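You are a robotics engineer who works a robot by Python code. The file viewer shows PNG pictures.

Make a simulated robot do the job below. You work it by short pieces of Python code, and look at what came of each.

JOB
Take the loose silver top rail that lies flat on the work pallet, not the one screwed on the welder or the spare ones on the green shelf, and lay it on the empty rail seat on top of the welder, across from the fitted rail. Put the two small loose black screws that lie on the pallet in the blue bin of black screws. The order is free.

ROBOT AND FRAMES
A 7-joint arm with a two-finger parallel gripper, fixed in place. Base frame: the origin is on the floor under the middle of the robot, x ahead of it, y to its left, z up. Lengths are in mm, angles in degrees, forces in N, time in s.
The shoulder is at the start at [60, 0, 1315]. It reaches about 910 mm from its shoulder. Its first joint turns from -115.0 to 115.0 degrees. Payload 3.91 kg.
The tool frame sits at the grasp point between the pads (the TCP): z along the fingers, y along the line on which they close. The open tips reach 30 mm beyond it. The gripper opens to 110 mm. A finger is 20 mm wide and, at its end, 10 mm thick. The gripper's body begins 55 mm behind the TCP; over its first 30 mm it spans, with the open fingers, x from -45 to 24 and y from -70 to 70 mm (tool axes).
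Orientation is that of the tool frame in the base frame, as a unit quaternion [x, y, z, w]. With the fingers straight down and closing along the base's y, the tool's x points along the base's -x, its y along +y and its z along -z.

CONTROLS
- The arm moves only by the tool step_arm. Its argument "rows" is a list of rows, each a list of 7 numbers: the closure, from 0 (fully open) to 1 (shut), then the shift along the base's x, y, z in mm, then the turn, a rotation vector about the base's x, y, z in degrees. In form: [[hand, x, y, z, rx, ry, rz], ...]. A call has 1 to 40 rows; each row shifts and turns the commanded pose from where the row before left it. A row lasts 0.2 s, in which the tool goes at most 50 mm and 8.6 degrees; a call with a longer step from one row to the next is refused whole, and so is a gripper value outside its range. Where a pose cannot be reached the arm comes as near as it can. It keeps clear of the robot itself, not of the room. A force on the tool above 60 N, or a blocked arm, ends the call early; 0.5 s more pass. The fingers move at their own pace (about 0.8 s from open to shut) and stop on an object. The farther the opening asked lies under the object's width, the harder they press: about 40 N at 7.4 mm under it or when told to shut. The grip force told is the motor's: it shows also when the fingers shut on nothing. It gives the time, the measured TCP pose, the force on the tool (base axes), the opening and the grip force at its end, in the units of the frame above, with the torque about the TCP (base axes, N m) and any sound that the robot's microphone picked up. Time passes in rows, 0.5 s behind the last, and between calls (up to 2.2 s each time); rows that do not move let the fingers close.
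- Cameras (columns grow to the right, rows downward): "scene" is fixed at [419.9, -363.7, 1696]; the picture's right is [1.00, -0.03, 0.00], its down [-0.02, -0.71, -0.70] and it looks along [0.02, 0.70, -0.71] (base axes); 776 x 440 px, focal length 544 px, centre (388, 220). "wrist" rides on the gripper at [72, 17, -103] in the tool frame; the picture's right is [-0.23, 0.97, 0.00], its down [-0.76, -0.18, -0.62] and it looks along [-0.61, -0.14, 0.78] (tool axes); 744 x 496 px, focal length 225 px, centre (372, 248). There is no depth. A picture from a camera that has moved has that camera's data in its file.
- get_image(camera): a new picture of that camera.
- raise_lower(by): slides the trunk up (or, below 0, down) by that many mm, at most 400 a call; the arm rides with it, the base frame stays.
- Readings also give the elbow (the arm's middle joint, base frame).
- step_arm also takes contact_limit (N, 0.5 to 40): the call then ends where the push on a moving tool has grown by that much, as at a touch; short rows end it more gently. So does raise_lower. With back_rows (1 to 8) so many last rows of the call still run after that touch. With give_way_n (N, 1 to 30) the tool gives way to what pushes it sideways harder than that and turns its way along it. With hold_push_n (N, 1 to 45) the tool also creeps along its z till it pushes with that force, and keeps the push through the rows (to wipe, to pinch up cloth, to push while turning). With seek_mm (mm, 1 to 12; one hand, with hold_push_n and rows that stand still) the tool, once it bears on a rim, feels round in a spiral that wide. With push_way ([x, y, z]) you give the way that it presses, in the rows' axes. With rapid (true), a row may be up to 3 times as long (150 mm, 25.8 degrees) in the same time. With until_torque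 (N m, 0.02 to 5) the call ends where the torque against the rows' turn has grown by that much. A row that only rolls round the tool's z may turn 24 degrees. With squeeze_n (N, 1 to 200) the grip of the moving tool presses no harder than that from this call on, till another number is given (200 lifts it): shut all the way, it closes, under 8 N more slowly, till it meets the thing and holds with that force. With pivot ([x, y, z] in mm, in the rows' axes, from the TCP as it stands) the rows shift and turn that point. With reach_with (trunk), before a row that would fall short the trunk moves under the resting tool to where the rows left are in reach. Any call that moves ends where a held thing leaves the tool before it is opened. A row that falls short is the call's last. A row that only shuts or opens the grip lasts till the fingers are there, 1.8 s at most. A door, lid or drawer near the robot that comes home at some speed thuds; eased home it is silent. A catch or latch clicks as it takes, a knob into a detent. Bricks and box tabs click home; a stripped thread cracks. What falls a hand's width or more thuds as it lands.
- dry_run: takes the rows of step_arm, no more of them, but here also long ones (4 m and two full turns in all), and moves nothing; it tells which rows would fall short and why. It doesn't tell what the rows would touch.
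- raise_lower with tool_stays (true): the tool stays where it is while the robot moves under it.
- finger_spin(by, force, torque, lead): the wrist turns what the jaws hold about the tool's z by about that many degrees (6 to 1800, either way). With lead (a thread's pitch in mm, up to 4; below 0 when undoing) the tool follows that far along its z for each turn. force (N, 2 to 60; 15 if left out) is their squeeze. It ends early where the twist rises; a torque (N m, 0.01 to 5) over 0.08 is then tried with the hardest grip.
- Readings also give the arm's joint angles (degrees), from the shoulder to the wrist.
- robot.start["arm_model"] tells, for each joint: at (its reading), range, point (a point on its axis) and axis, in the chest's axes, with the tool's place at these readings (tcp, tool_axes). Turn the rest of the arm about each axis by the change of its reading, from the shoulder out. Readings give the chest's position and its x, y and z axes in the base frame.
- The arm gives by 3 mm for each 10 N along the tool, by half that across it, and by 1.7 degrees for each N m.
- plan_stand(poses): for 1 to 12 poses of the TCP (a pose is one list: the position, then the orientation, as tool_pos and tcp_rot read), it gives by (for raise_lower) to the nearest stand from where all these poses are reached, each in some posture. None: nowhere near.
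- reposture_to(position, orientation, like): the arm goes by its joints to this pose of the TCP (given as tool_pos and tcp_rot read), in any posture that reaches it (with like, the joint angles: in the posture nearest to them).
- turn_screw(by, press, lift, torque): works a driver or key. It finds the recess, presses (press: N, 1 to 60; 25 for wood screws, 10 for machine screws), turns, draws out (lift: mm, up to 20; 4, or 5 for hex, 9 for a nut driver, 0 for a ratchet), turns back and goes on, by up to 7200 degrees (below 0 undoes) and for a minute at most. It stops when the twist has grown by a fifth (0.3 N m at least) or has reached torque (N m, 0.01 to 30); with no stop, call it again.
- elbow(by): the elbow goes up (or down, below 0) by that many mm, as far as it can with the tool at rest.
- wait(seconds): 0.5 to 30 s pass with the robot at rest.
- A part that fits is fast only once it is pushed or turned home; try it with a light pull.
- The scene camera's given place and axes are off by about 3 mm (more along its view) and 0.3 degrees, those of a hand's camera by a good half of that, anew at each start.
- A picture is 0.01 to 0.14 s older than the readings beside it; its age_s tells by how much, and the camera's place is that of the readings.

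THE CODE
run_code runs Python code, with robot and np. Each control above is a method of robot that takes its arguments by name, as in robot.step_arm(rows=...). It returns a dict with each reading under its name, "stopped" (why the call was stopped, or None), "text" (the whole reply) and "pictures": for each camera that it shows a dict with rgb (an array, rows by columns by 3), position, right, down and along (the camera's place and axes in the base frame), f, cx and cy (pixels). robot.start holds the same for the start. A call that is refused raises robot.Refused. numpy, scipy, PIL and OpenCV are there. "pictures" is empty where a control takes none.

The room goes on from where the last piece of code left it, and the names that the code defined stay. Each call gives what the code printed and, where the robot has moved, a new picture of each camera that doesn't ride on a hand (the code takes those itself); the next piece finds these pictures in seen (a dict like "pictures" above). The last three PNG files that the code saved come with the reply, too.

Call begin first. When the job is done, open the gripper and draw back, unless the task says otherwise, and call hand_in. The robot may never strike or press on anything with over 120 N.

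Request:
begin()

```text
The code runs in /workdir/runs/start0.
time_s: 0.0
tool_pos: [132.4, 340.5, 1232.3]
tcp_rot: [0.0, 1.0, -0.001, 0.0]
ft_force: [-0.2, -0.5, -1.3]
wrist_torque: [-0.02, 0.02, 0.0]
opening: 110.0
gripper_force: 0.1
joint angles: [-76.0, 16.5, 2.3, 130.3, -1.2, 33.2, 79.2]
elbow: [91.3, 145.7, 1674.6]
trunk travel left (down, up): [-900.0, 90.0]
chest position: [-0.3, -0.1, 1314.0]
chest axes: [[1.0, -0.0002, -0.0001], [0.0002, 1.0, -0.0001], [0.0001, 0.0001, 1.0]]
at 0 s; pictures: scene
```

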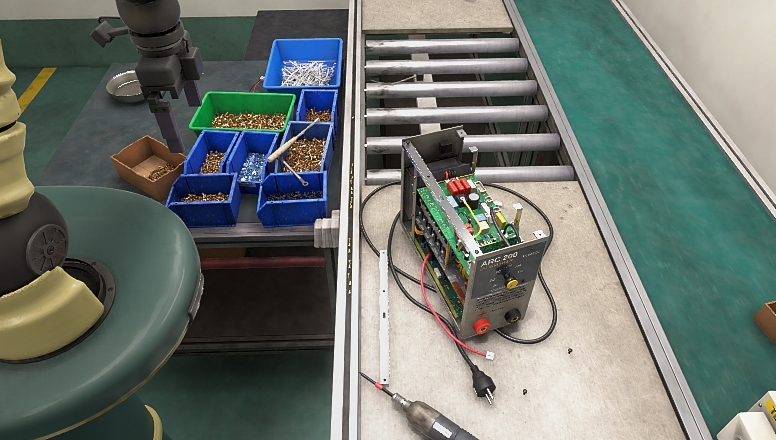

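```python
import numpy as np, cv2
from PIL import Image
print(robot.start.keys())
print(robot.start['arm_model'])
r=robot.get_image(camera='scene'); P=r['pictures']['scene']
print({k:v for k,v in P.items() if k!='rgb'})
S0=P
im=Image.fromarray(P['rgb'])
im.crop((340,110,620,440)).resize((1120,1320),Image.LANCZOS).save('a.png')
im.crop((100,20,360,250)).resize((1300,1150),Image.LANCZOS).save('b.png')
r=robot.get_image(camera='wrist'); P=r['pictures']['wrist']
print({k:v for k,v in P.items() if k!='rgb'})
Image.fromarray(P['rgb']).resize((1488,992),Image.LANCZOS).save('c.png')
print(r.keys())
```

```text
dict_keys(['stopped', 'text', 'time_s', 'tool_pos', 'tcp_rot', 'ft_force', 'wrist_torque', 'opening', 'gripper_force', 'joint angles', 'elbow', 'trunk travel left (down, up)', 'chest position', 'chest axes', 'pictures', 'arm_model'])
{'at': [-75.99, 16.5, 2.32, 130.3, -1.18, 33.22, 79.22], 'range': [[-112.0, 112.0], [-18.0, 155.0], [-147.0, 147.0], [2.0, 147.0], [-164.0, 164.0], [-115.0, 115.0], [-172.0, 172.0]], 'point': [[59.9, -0.1, -99.8], [59.9, -0.1, 0.2], [67.9, 32.0, 112.0], [93.8, 142.1, 362.1], [110.6, 226.4, 299.3], [132.3, 340.5, 122.1], [132.3, 340.5, 52.1]], 'axis': [[0.0001, 0.0001, -1.0], [-0.9702, 0.2421, -0.0001], [0.0687, 0.2754, 0.9589], [-0.9789, 0.2042, 0.0114], [0.1025, 0.5383, -0.8365], [-0.9823, 0.1873, 0.0002], [-0.0001, 0.0001, -1.0]], 'slides': [False, False, False, False, False, False, False], 'tcp': [132.3, 340.5, -82.9], 'tool_axes': [[-1.0, 0.0003, 0.0001], [0.0003, 1.0, 0.0001], [-0.0001, 0.0001, -1.0]]}
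{'position': array([ 419.9, -363.7, 1696. ]), 'right': array([ 0.9996, -0.0298,  0.    ]), 'down': array([-0.0212, -0.7124, -0.7014]), 'along': array([ 0.0209,  0.7011, -0.7128]), 'f': 544.0, 'cx': 388.0, 'cy': 220.0, 'age_s': 0.032}
{'position': array([  61.1,  357.3, 1333.6]), 'right': array([ 2.271e-01,  9.738e-01, -7.000e-04]), 'down': array([ 0.7621, -0.1773,  0.6227]), 'along': array([ 0.6063, -0.1419, -0.7825]), 'f': 225.0, 'cx': 372.0, 'cy': 248.0, 'age_s': 0.043}
dict_keys(['stopped', 'text', 'taken', 'pictures'])
at 0 s; pictures: a.png, b.png, c.png
```

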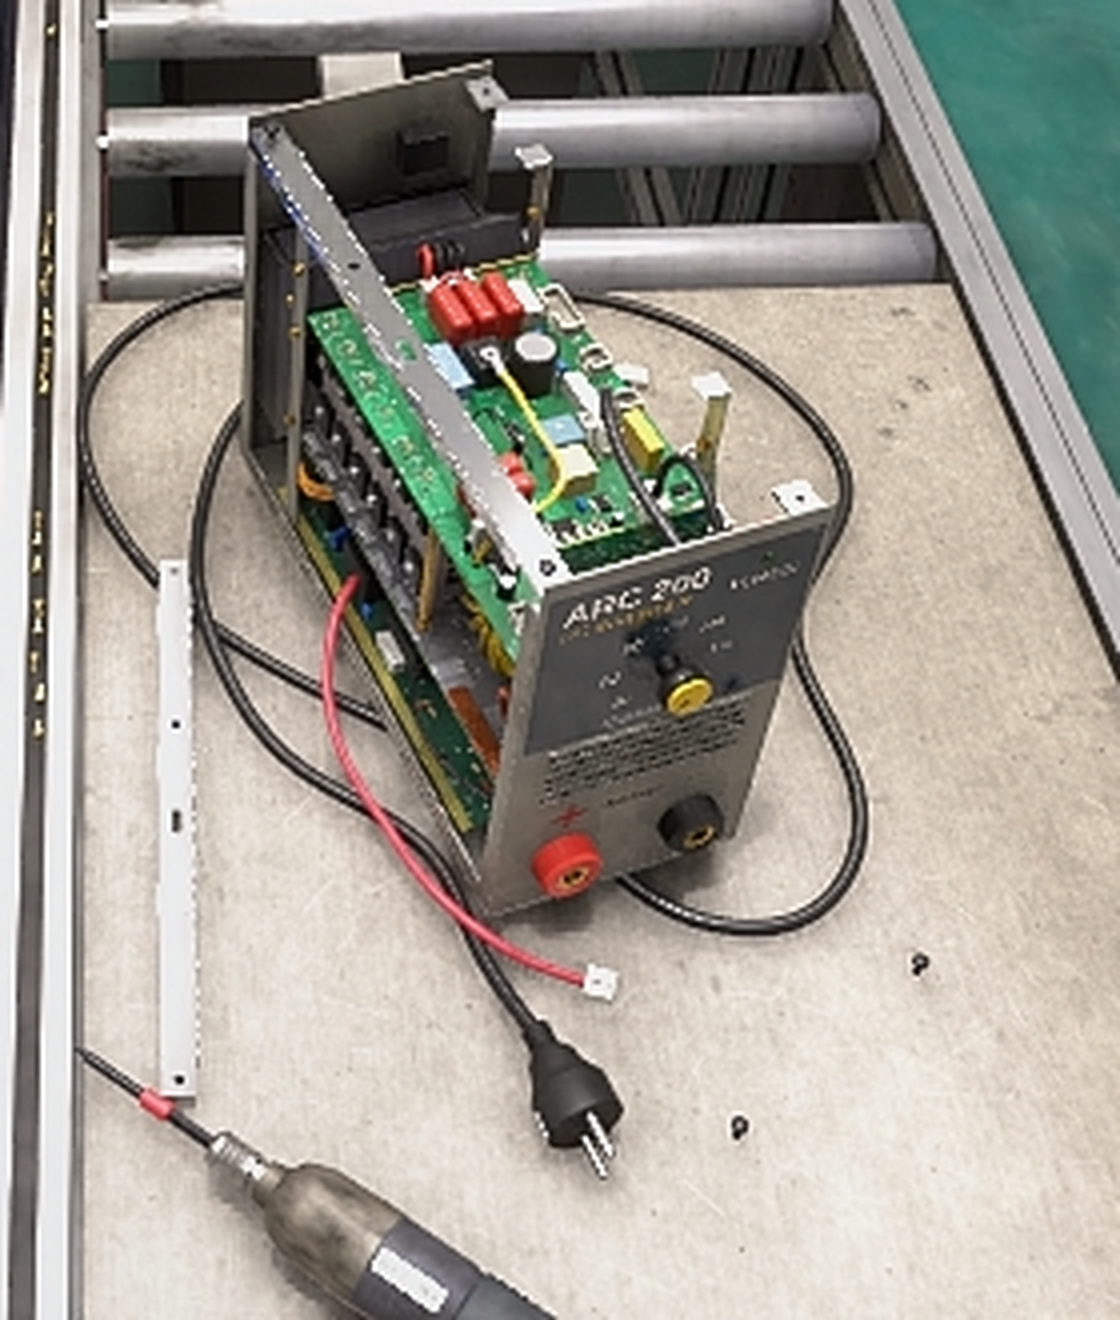

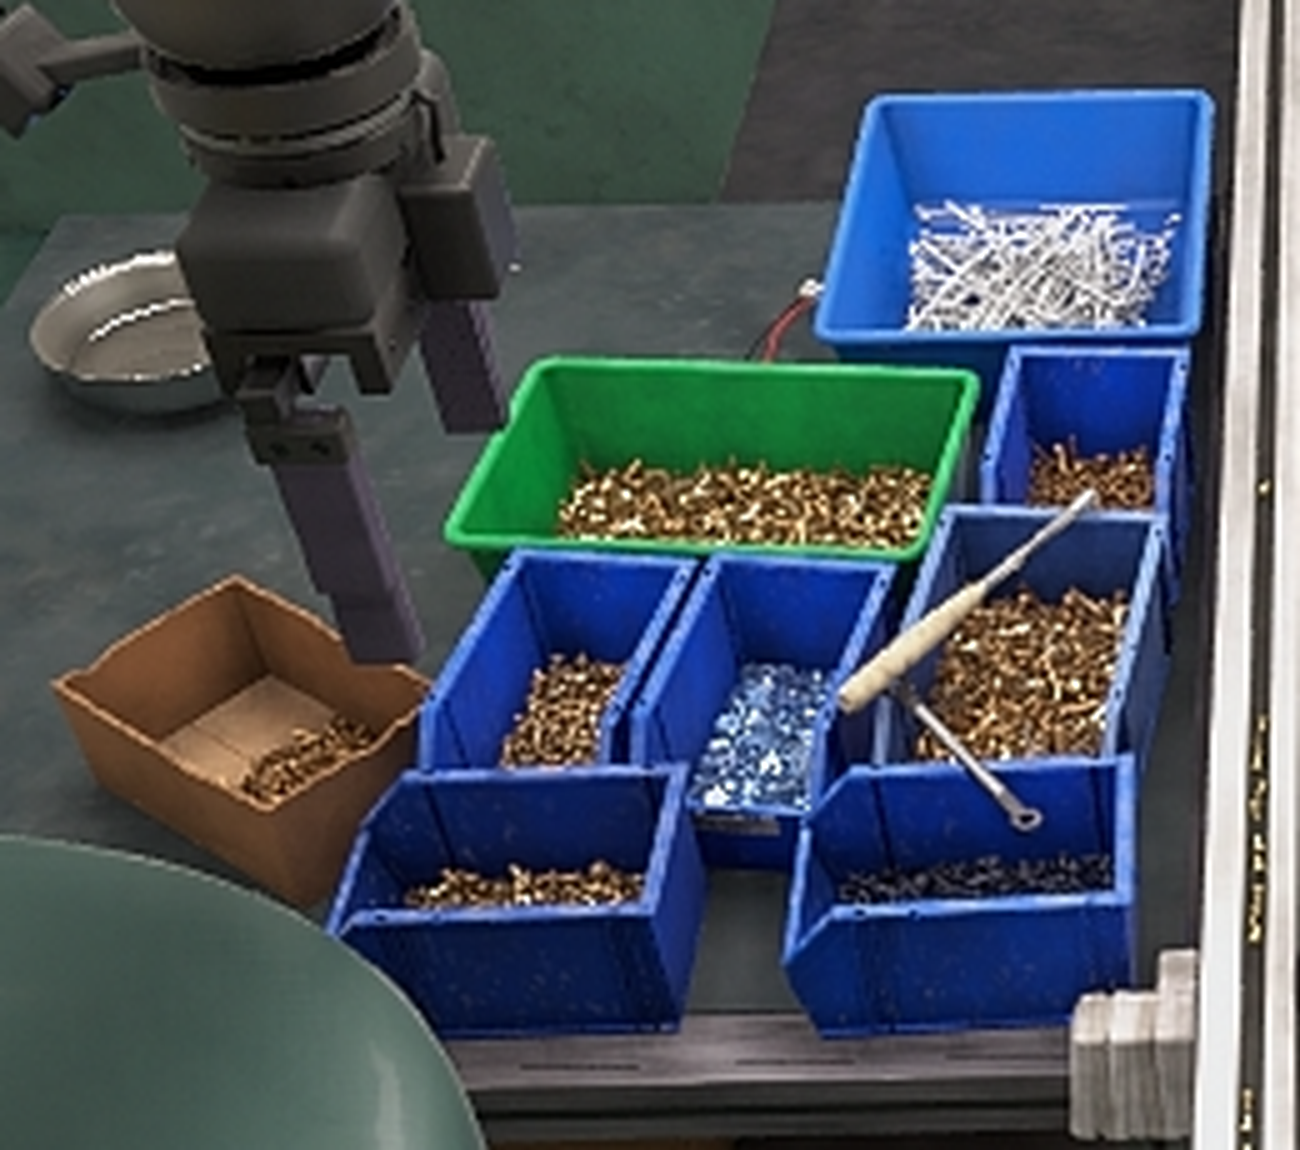

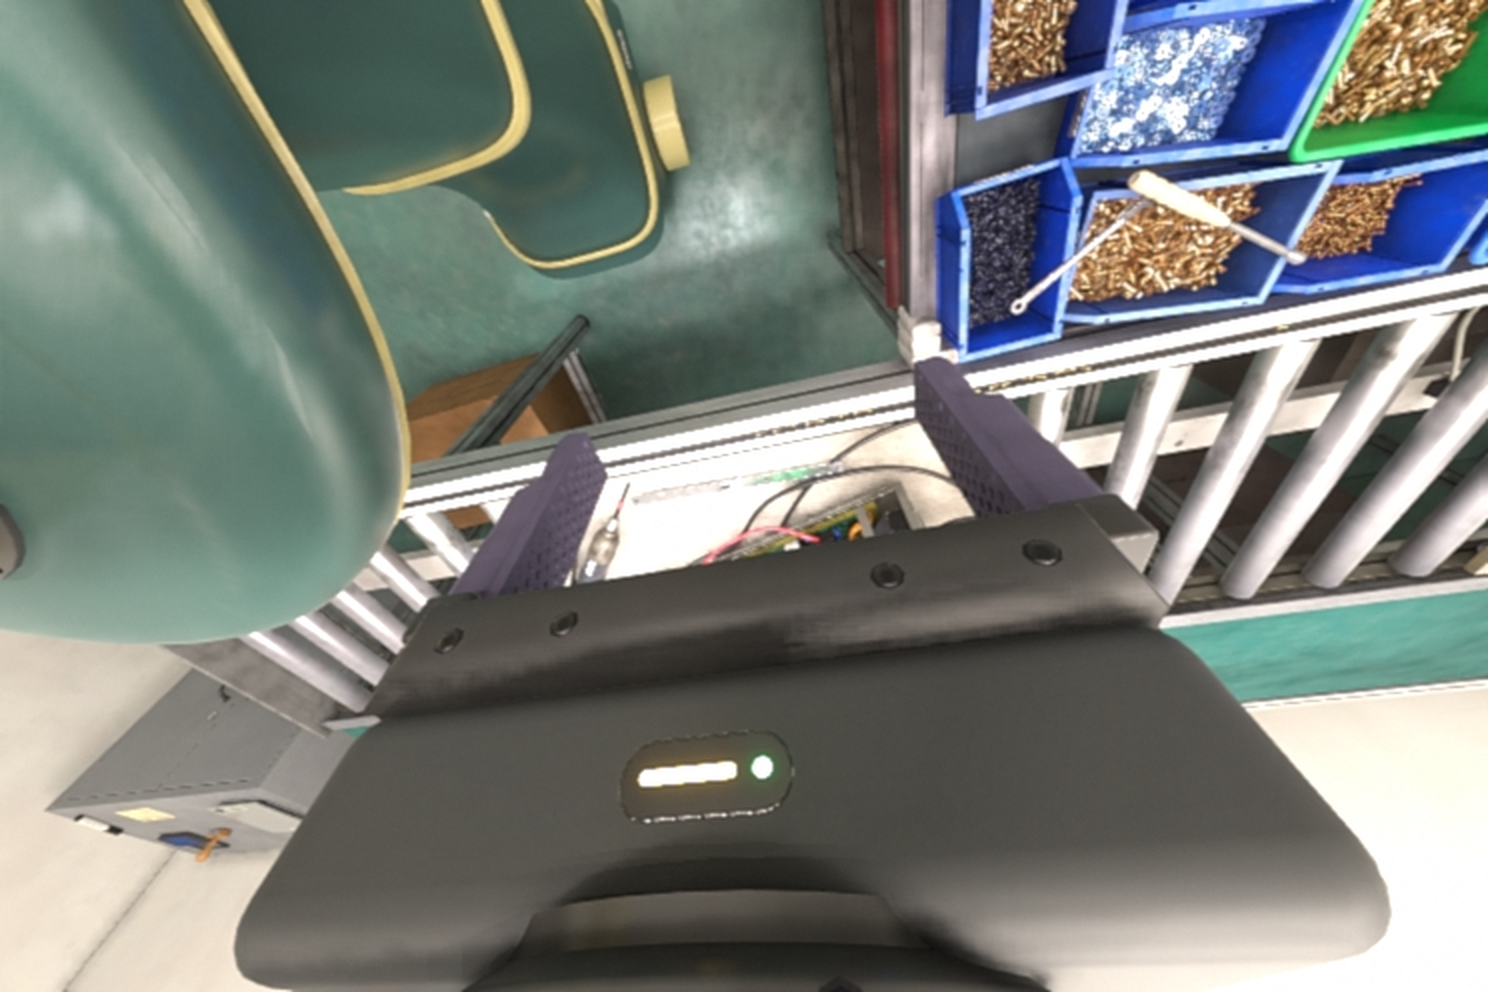

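```python
from scipy.spatial.transform import Rotation as R
W0=P
def ray(P,u,v):
    d=P['along']+P['right']*(u-P['cx'])/P['f']+P['down']*(v-P['cy'])/P['f']
    return np.array(P['position'],float), d/np.linalg.norm(d)
def tri(obs):
    A=np.zeros((3,3));b=np.zeros(3)
    rs=[ray(*o) for o in obs]
    for o,d in rs:
        M=np.eye(3)-np.outer(d,d);A+=M;b+=M@o
    p=np.linalg.solve(A,b)
    return p.round(1),[round(float(np.linalg.norm(np.cross(p-o,d))),1) for o,d in rs]
def onz(P,u,v,z):
    o,d=ray(P,u,v);return (o+d*(z-o[2])/d[2]).round(1)
def proj(P,p):
    q=np.array(p,float)-P['position'];z=q@P['along']
    return np.array([P['cx']+P['f']*(q@P['right'])/z,P['cy']+P['f']*(q@P['down'])/z])
print('rail near',tri([(S0,384.8,384),(W0,316,250)]))
print('rail far',tri([(S0,383.5,250),(W0,421.5,233.5)]))
print('wrench ring',tri([(S0,100+1023/5,20+820/5),(W0,1018/2,307/2)]))
print('handle end',tri([(S0,100+845/5,20+700/5),(W0,1135/2,180/2)]))
print('bin corner near-right',tri([(S0,100+1132/5,20+895/5),(W0,962/2,358/2)]))
print('bin corner far-right',tri([(S0,100+1132/5,20+760/5),(W0,1058/2,338/2)]))
print('bin corner far-left',tri([(S0,100+850/5,20+770/5),(W0,1080/2,197/2)]))
print('bin corner near-left',tri([(S0,100+835/5,20+912/5),(W0,965/2,230/2)]))
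```

```text
rail near (array([429.4, 100.1, 817.1]), [1.7, 1.7])
rail far (array([434.8, 407.6, 823.6]), [2.6, 2.6])
wrench ring (array([255.2, 598.2, 848.4]), [3.7, 3.7])
handle end (array([163.5, 677.6, 857.6]), [3.2, 3.2])
bin corner near-right (array([305.9, 552.1, 838.7]), [0.6, 0.6])
bin corner far-right (array([302.7, 649. , 840.9]), [3.6, 3.6])
bin corner far-left (array([168.6, 641.8, 843.8]), [3.7, 3.7])
bin corner near-left (array([173.1, 543.9, 841.5]), [2.8, 2.8])
at 0 s; pictures: none, as the robot has not moved
```

```python
state={'r':robot.start,'g':0.0}
def pos(): return np.array(state['r']['tool_pos'],float)
def rot(): return R.from_quat(state['r']['tcp_rot'])
def Rd(yaw=0,tilt=None):
    r=R.from_euler('z',yaw,degrees=True)*R.from_quat([0,1,0,0])
    return r
def show(r):
    print('pos',r['tool_pos'],'rot',r['tcp_rot'],'F',r['ft_force'],'T',r['wrist_torque'],'open',r['opening'],'gf',r['gripper_force'],'stop',r['stopped'])
    print('   J',r['joint angles'],'elbow',r['elbow'],'trunk',r['trunk travel left (down, up)'])
    for l in r['text'].split('\n'):
        if not any(l.startswith(k) for k in ['time_s','tool_pos','tcp_rot','ft_force','wrist_torque','opening','gripper_force','joint angles','elbow','trunk travel','chest ']): print('   >',l)
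def mkrows(p=None,r=None,g=None,step=35,astep=6,p0=None,r0=None):
    p0=pos() if p0 is None else np.array(p0,float); r0=rot() if r0 is None else r0
    g=state['g'] if g is None else g
    dp=np.zeros(3) if p is None else np.array(p,float)-p0
    dr=np.zeros(3) if r is None else (r*r0.inv()).as_rotvec(degrees=True)
    n=int(max(1,np.ceil(np.linalg.norm(dp)/step),np.ceil(np.linalg.norm(dr)/astep)))
    return [[g,*map(float,dp/n),*map(float,dr/n)] for _ in range(n)]
def step(rows,quiet=False,**kw):
    r=robot.step_arm(rows=rows,**kw); state['r']=r; state['g']=rows[-1][0]
    if not quiet or r['stopped']: show(r)
    return r
def goto(p=None,r=None,g=None,step_=35,astep=6,quiet=False,**kw):
    rows=mkrows(p,r,g,step_,astep)
    while rows:
        res=step(rows[:40],quiet=quiet,**kw); rows=rows[40:]
        if res['stopped']: break
    return res
def dry(p=None,r=None):
    res=robot.dry_run(rows=mkrows(p,r,step=50,astep=8)[:40]); print(res['text'])
pics={}
def snap(name,cam='wrist',save=None,sc=2):
    P=robot.get_image(camera=cam)['pictures'][cam]; P['tp']=pos(); P['tr']=rot(); pics[name]=P
    if save: Image.fromarray(P['rgb']).resize((P['rgb'].shape[1]*sc,P['rgb'].shape[0]*sc),Image.LANCZOS).save(save)
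    return P
from PIL import ImageDraw
def crop(P,box,sc,fn,marks=None,grid=True,gamma=1.0):
    a=P['rgb']
    if gamma!=1.0: a=(255*(a/255.)**gamma).astype(np.uint8)
    im=Image.fromarray(a).crop(box).resize(((box[2]-box[0])*sc,(box[3]-box[1])*sc),Image.BICUBIC)
    d=ImageDraw.Draw(im)
    if grid:
        st=10 if sc>=6 else 20
        for u in range((box[0]//st+1)*st,box[2],st):
            x=(u-box[0])*sc; d.line([x,0,x,8],fill=(255,0,0)); d.text((x+2,8),str(u),fill=(255,0,255))
        for v in range((box[1]//st+1)*st,box[3],st):
            y=(v-box[1])*sc; d.line([0,y,8,y],fill=(255,0,0)); d.text((10,y-4),str(v),fill=(255,0,255))
    for m in (marks or []):
        x=(m[0]-box[0])*sc;y=(m[1]-box[1])*sc
        d.ellipse([x-3,y-3,x+3,y+3],outline=(255,0,0))
    im.save(fn)
print(onz(S0,461,339,815),onz(S0,524,320,815),onz(S0,570,351,815),onz(S0,525,392,815))
for z in (980,1000,1020): print(onz(S0,476.7,252,z),onz(S0,540,234.5,z),onz(S0,461.5,133,z),onz(S0,408,143,z))
dry([500,300,1230],Rd(0))
```

```text
[572.9 186.8 815. ] [699.3 225.2 815. ] [769.8 155.5 815. ] [670.6  77.8 815. ]
[593.3 257.6 980. ] [713.2 295.8 980. ] [609.9 603.1 980. ] [490.7 570.9 980. ]
[ 588.5  240.3 1000. ] [ 705.   277.4 1000. ] [ 604.5  576.1 1000. ] [ 488.7  544.8 1000. ]
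[ 583.6  222.9 1020. ] [ 696.8  259.  1020. ] [ 599.2  549.1 1020. ] [ 486.7  518.7 1020. ]
every row is in reach
at 0 s; pictures: scene
```

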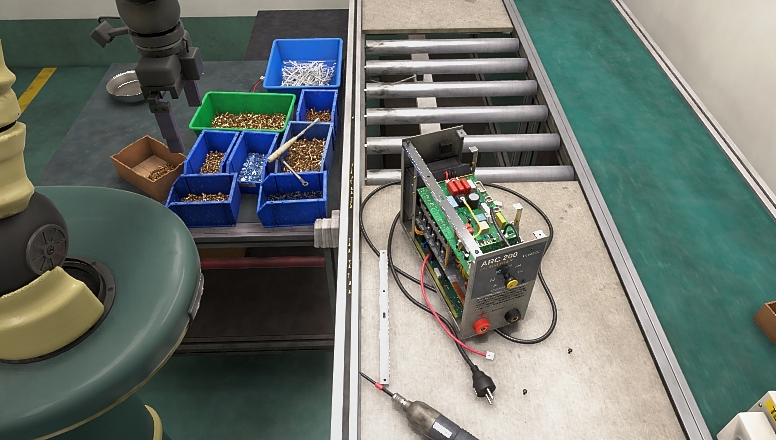

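```python
goto([500,340,1232],Rd(0))
snap('w1',save='a.png')
goto([640,340,1232],Rd(0))
snap('w2',save='b.png')
```

```text
pos [501.3, 341.0, 1230.0] rot [0.0, 1.0, 0.0, -0.001] F [-0.2, 0.0, -0.3] T [0.02, 0.01, 0.0] open 110.0 gf 0.0 stop None
   J [-38.1, 40.7, -0.6, 84.7, 0.6, 54.8, 37.3] elbow [286.3, 172.8, 1583.6] trunk [-900.0, 90.0]
   > joints allow a turn about the tool's z of: [170.0, -250.0]
pos [641.5, 341.5, 1234.9] rot [0.0, 1.0, 0.0, -0.001] F [-0.8, -0.1, 0.1] T [0.0, -0.01, -0.04] open 110.0 gf 0.1 stop None
   J [-30.6, 62.0, -0.5, 39.3, 0.6, 78.8, 30.2] elbow [369.1, 184.6, 1462.7] trunk [-900.0, 90.0]
   > joints allow a turn about the tool's z of: [150.0, -220.0]
at 4 s; pictures: scene, a.png, b.png
```

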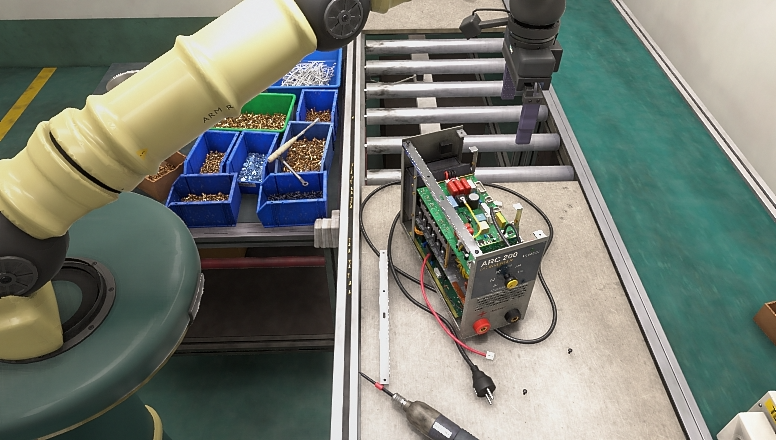

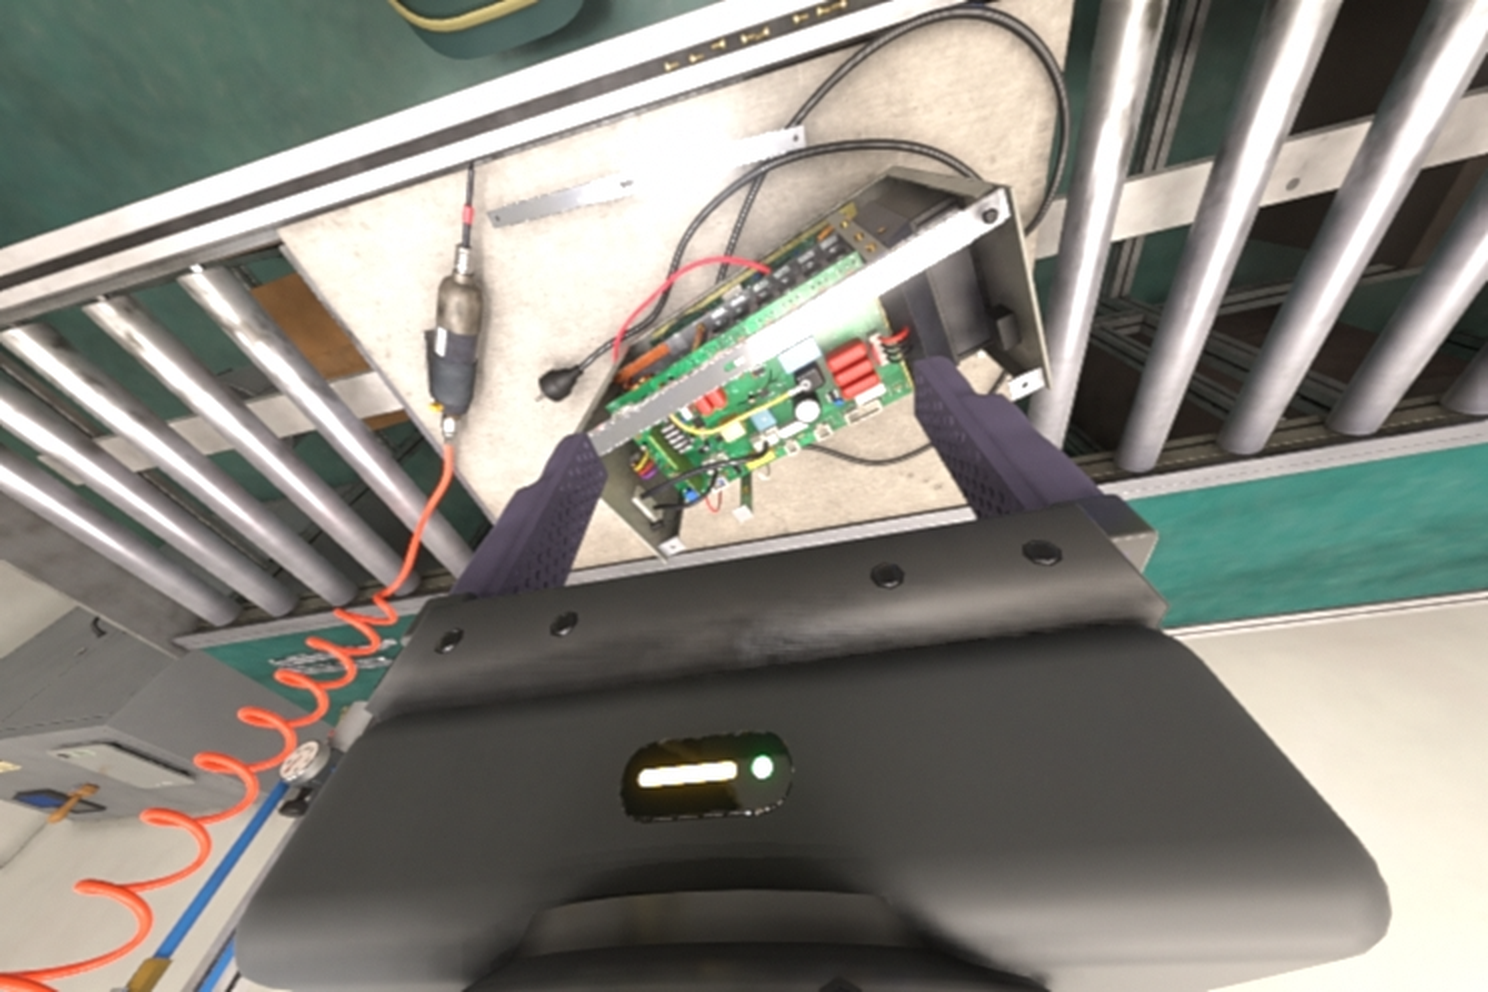

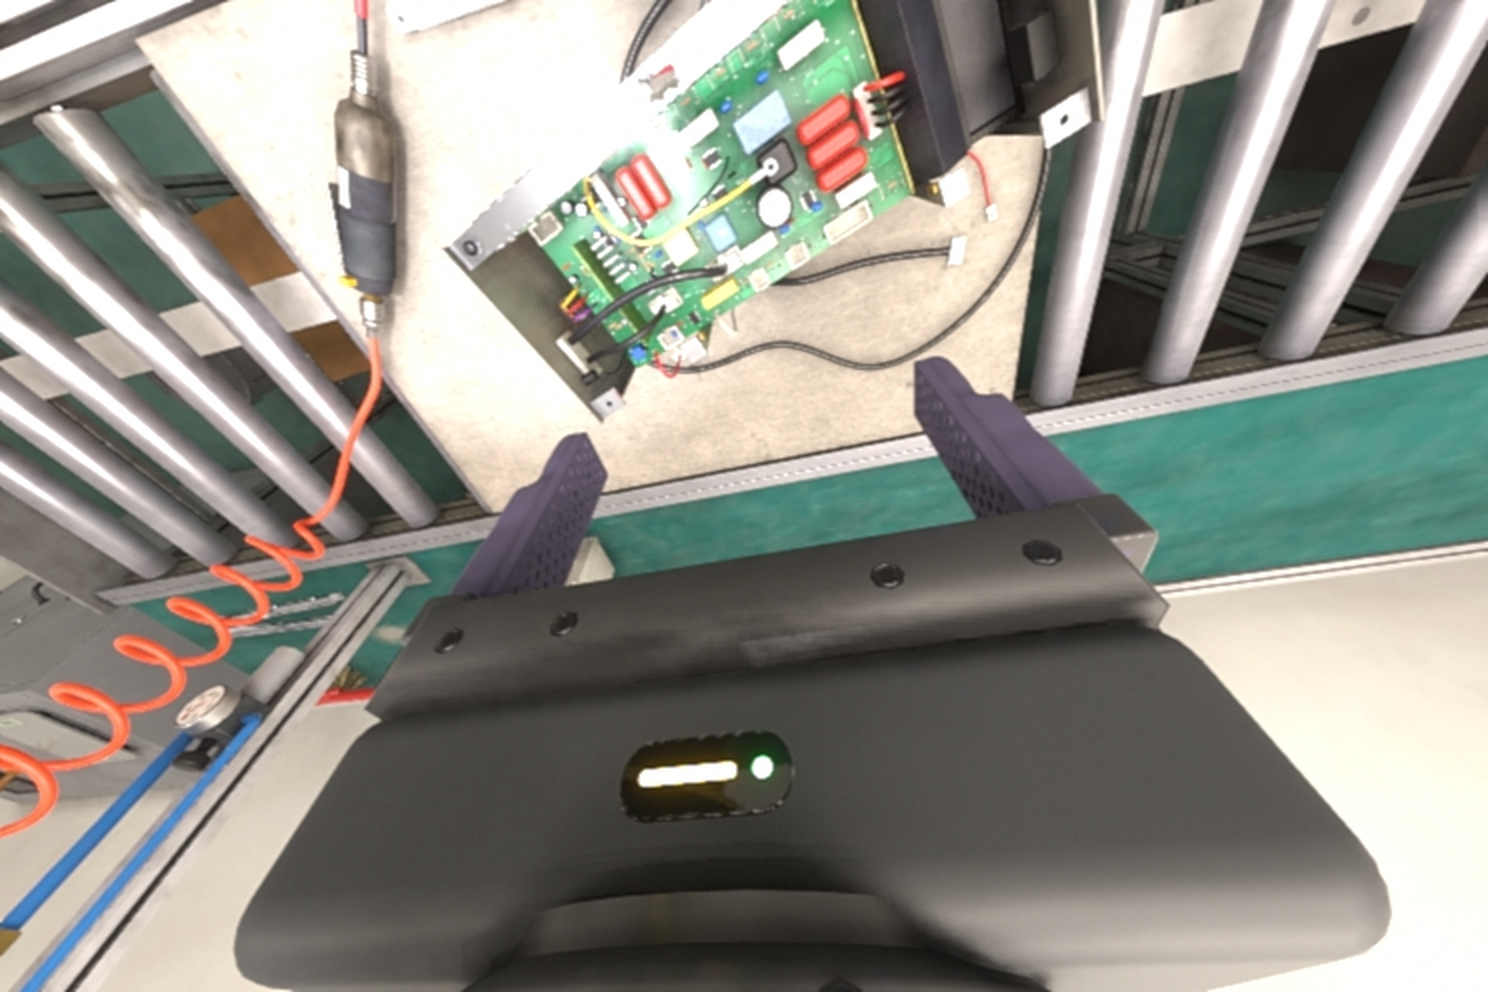

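```python
crop(pics['w1'],(230,50,540,290),5,'a.png')
crop(pics['w2'],(200,0,570,220),4,'b.png')
crop(S0,(395,115,560,270),8,'c.png')
```

```text
at 4 s; pictures: a.png, b.png, c.png
```

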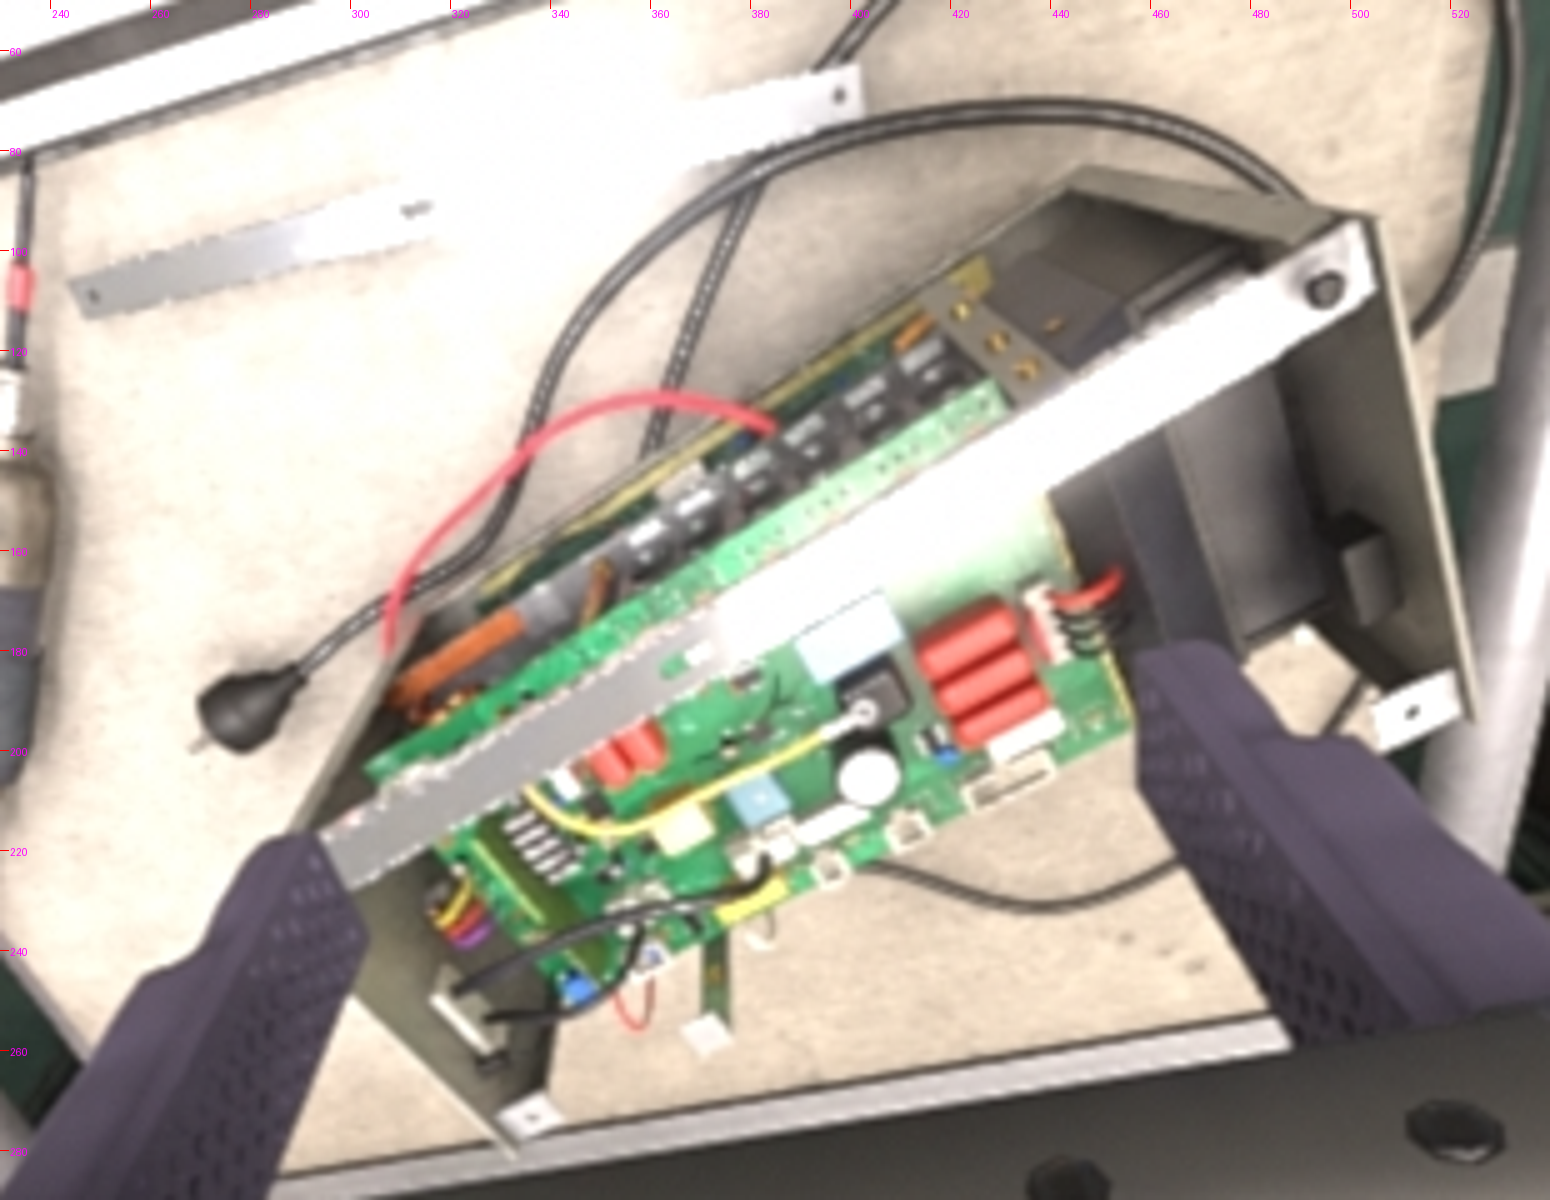

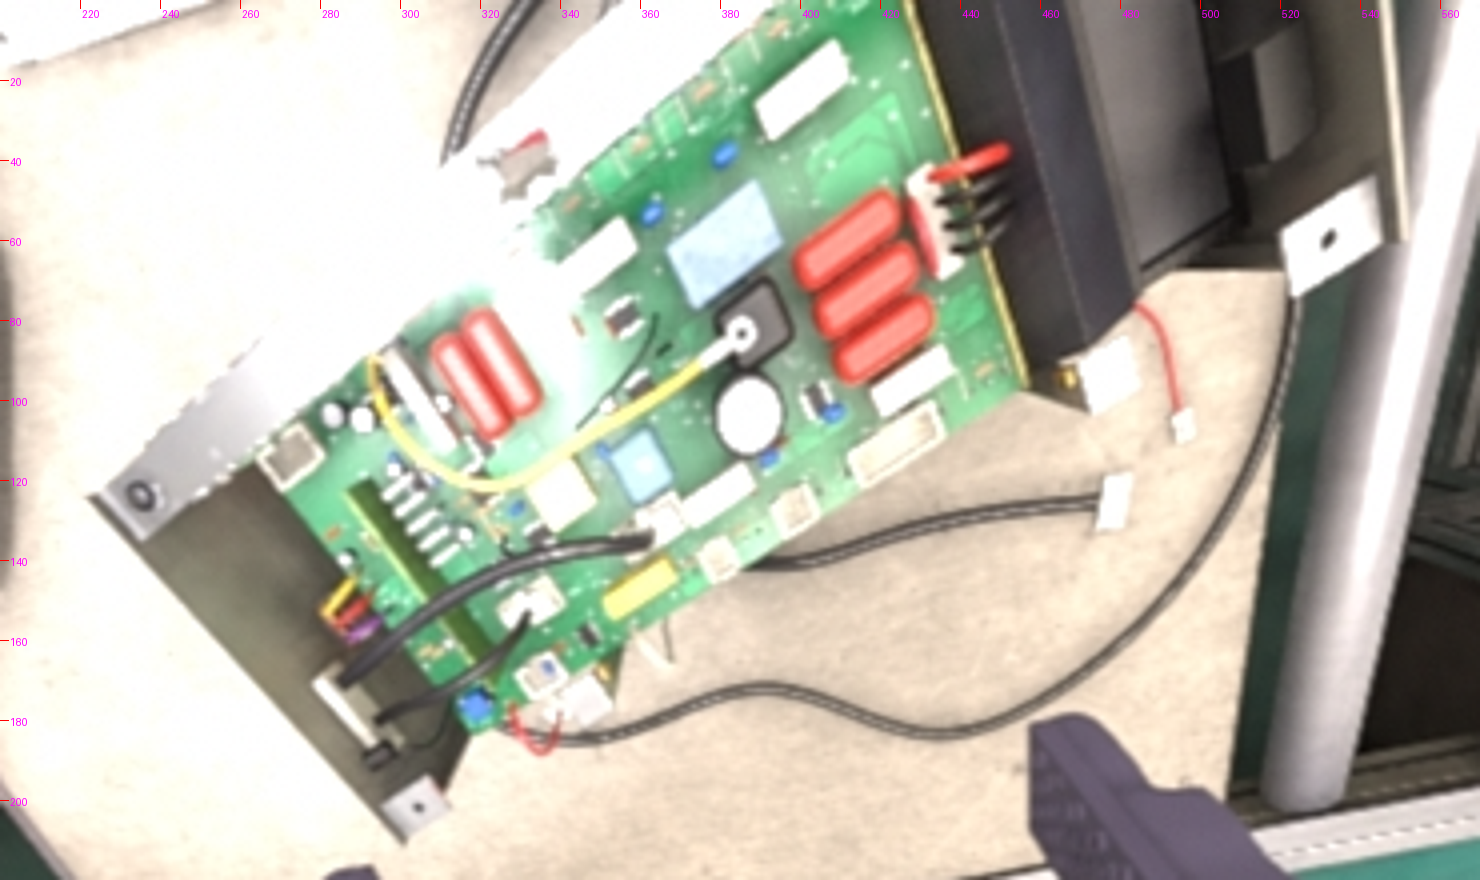

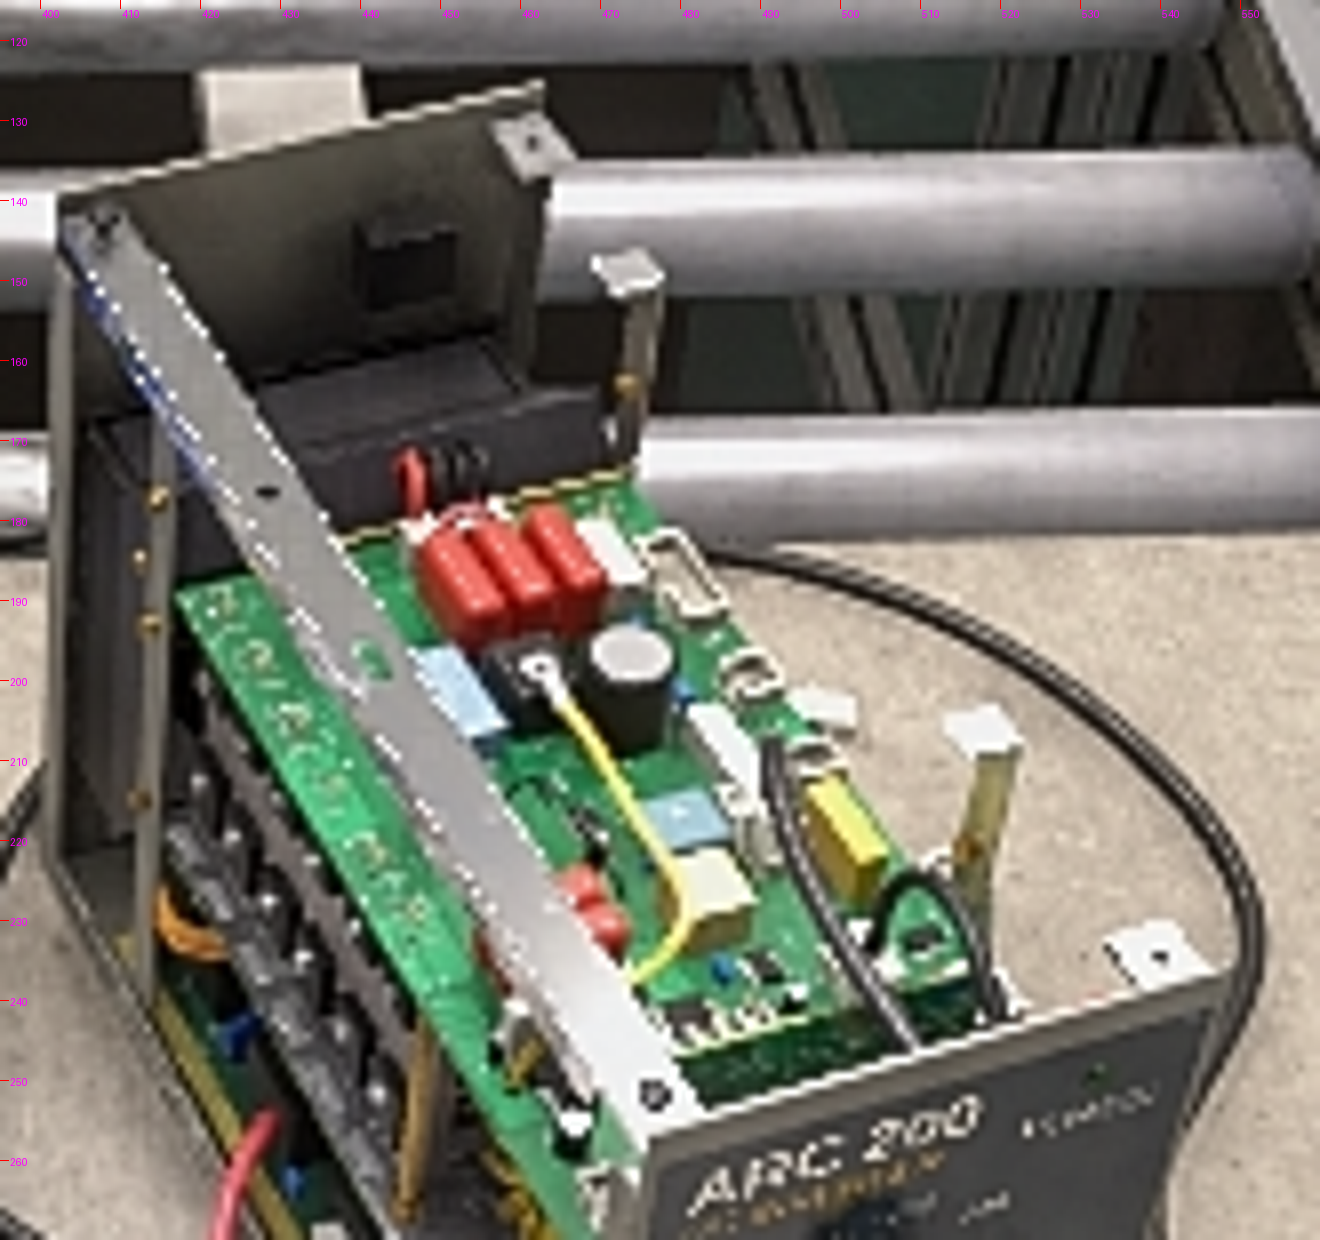

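```python
w1,w2=pics['w1'],pics['w2']
c1=lambda x,y:(w1,230+x/5,50+y/5)
c2=lambda x,y:(w2,200+x/4,y/4)
cs=lambda x,y:(S0,395+x/8,115+y/8)
for n,o in dict(front=[c1(532,1117),c2(419,806),cs(1160,957)],back=[c1(1412,712),c2(1329,239),cs(533,143)],
   postF=[c1(705,1035),c2(583,700),cs(983,730)],postB=[c2(1110,373),cs(628,272)],
   scrF=[c2(142,495),cs(655,1094)],scrB=[c1(1326,290),cs(104,222)],
   railN=[c1(94,296),(S0,340+179/4,110+1079/4)],railF=[c1(840,95),(S0,340+174/4,110+571/4)],railM=[c1(415,209),(S0,340+176/4,110+821/4)]).items():
    print(n,tri(o), tri(o[:2]) if len(o)>2 else '')
```

```text
front (array([ 686.9,  232.3, 1050.3]), [1.4, 1.2, 2.5]) (array([ 687.7,  232.7, 1051.4]), [0.2, 0.2])
back (array([ 595.1,  511. , 1050. ]), [1.9, 1.6, 3.5]) (array([ 596.6,  510.9, 1051.3]), [0.1, 0.1])
postF (array([ 664.1,  299.7, 1049.8]), [1.6, 1.2, 2.3]) (array([ 664.7,  300.1, 1051.2]), [0.7, 0.7])
postB (array([ 611.3,  462.5, 1045.7]), [2.1, 2.1]) 
scrF (array([ 578.3,  195.9, 1051.6]), [1.9, 1.9]) 
scrB (array([ 486.5,  476.8, 1053.8]), [3.1, 3.1]) 
railN (array([430.5, 107.1, 816.9]), [2.3, 2.3]) 
railF (array([435.6, 402.8, 817.1]), [2.5, 2.5]) 
railM (array([432.7, 241.5, 818.9]), [2.4, 2.4])
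at 4 s; pictures: none, as the robot has not moved
```

```python
goto([430,255,1200],Rd(90))
r=robot.raise_lower(by=-100); state['r']=r; show(r)
snap('w3',save='a.png')
```

```text
pos [428.5, 252.4, 1198.3] rot [0.707, -0.707, -0.005, -0.002] F [-0.8, -0.4, -0.5] T [-0.04, -0.01, 0.01] open 110.0 gf 0.2 stop None
   J [-17.9, 32.1, 21.7, 112.7, -17.5, 38.2, -39.6] elbow [279.6, 88.6, 1625.0] trunk [-900.0, 90.0]
   > joints allow a turn about the tool's z of: [290.0, -170.0]
pos [428.9, 253.1, 1098.2] rot [-0.707, 0.708, 0.005, 0.002] F [0.0, 0.1, 0.3] T [-0.02, 0.02, -0.01] open 110.0 gf 0.0 stop None
   J [-18.7, 32.3, 20.7, 112.8, -16.9, 37.7, -40.0] elbow [281.9, 87.5, 1530.2] trunk [-800.0, 190.0]
at 9 s; pictures: scene, a.png
```

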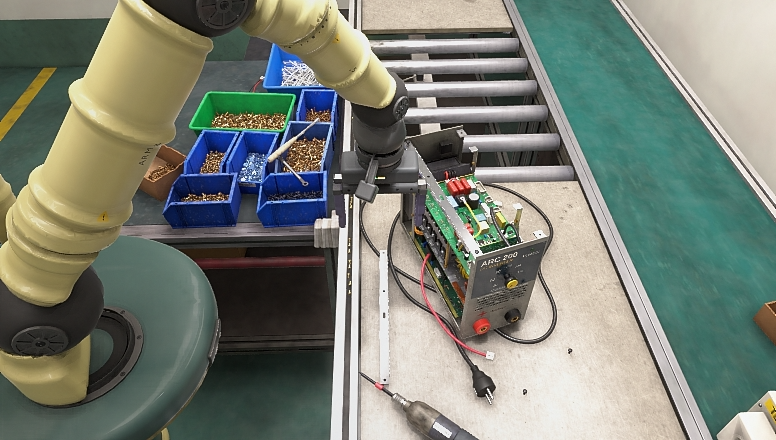

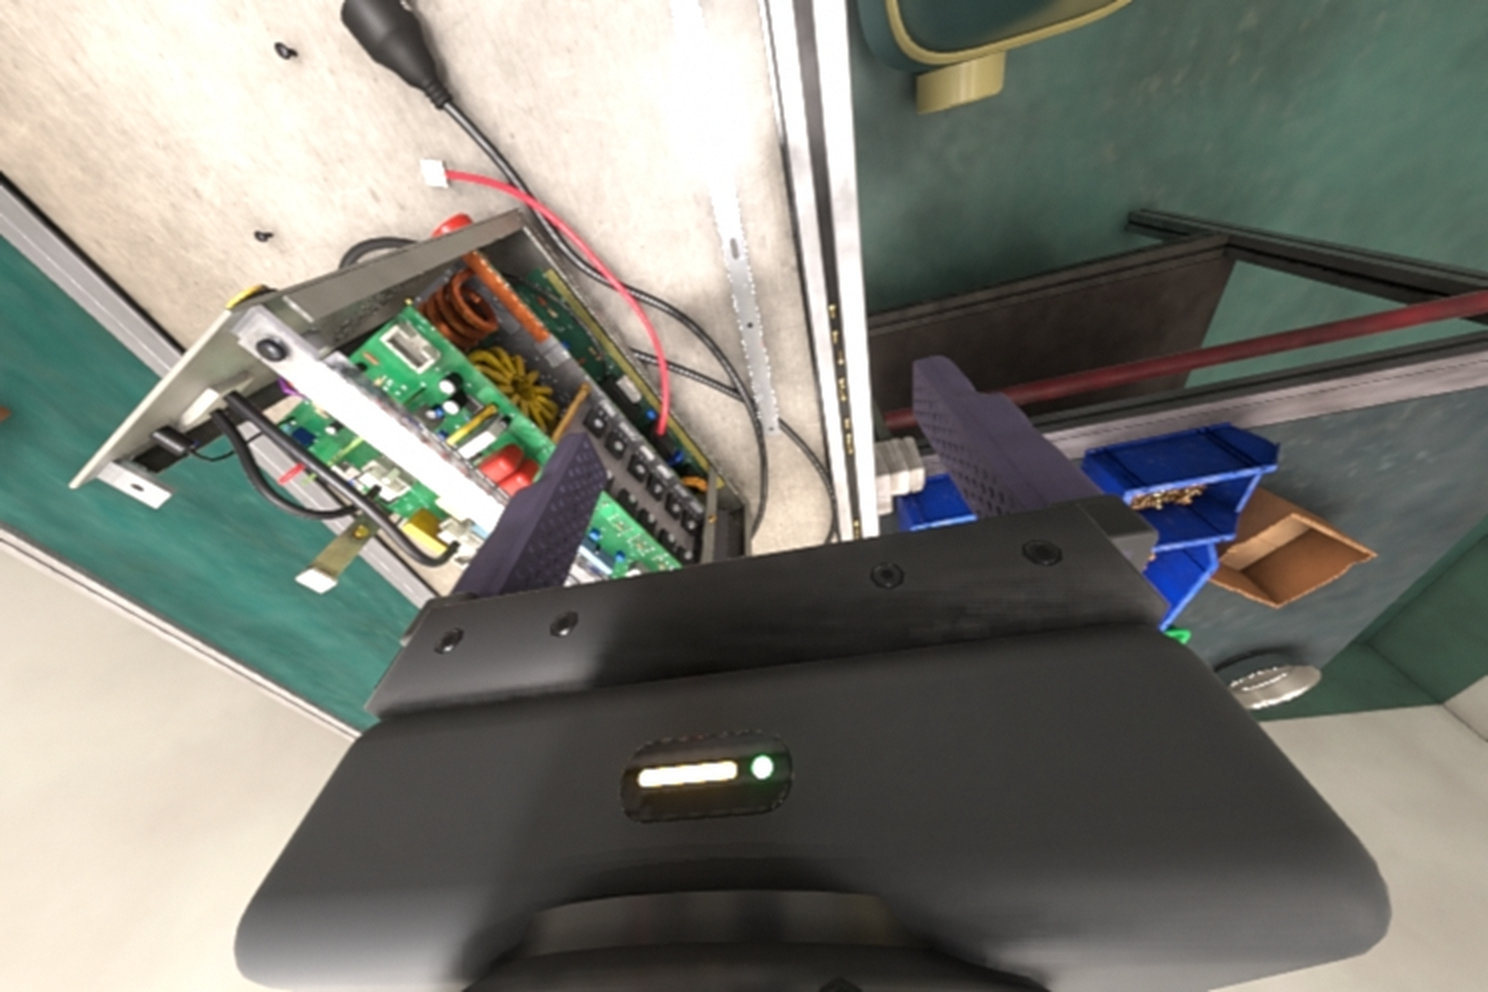

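```python
w3=pics['w3']
print('screw1',tri([(w3,143,25.5),(S0,340+739/4,110+1127/4)]))
print('screw2',tri([(w3,131.5,118.5),(S0,340+920/4,110+964/4)]))
print('red conn',tri([(w3,217,87),(S0,340+600/4,110+983/4)]))
print('red root',tri([(w3,331,215),(S0,340+355/4,110+582/4),c1(773,428)]))
for u,v in [(300,134),(320,160),(331,190)]:
    o,d=ray(w3,u,v); print([ (onz(w3,u,v,z).tolist(),proj(S0,onz(w3,u,v,z)).round().tolist()) for z in (840,870,900)])
goto([425,255,1000],Rd(90),g=0.55)
snap('w4',save='a.png')
crop(pics['w4'],(310,0,450,290),5,'b.png',gamma=2)
```

```text
screw1 (array([671.2,  78.9, 815. ]), [1.1, 1.1])
screw2 (array([771.2, 156.8, 815.3]), [1.8, 1.8])
red conn (array([623.6, 152.5, 813. ]), [2.0, 2.0])
red root (array([526.9, 358.9, 858.7]), [2.5, 3.3, 4.2])
[([529.5, 231.7, 840.0], [436.0, 312.0]), ([519.7, 227.4, 870.0], [432.0, 304.0]), ([510.0, 223.1, 900.0], [428.0, 297.0])]
[([514.9, 273.4, 840.0], [427.0, 294.0]), ([506.3, 265.6, 870.0], [424.0, 288.0]), ([497.8, 257.8, 900.0], [420.0, 282.0])]
[([515.2, 324.7, 840.0], [425.0, 274.0]), ([506.6, 312.7, 870.0], [422.0, 269.0]), ([498.0, 300.7, 900.0], [419.0, 264.0])]
pos [425.2, 257.0, 999.2] rot [-0.707, 0.707, 0.002, 0.0] F [0.6, -0.5, -0.7] T [0.0, -0.02, -0.01] open 49.8 gf 0.0 stop None
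   J [-24.7, 43.7, 13.8, 114.3, -23.0, 24.7, -34.0] elbow [322.9, 132.4, 1471.7] trunk [-800.0, 190.0]
   > joints allow a turn about the tool's z of: [290.0, -180.0]
at 10 s; pictures: scene, a.png, b.png
```

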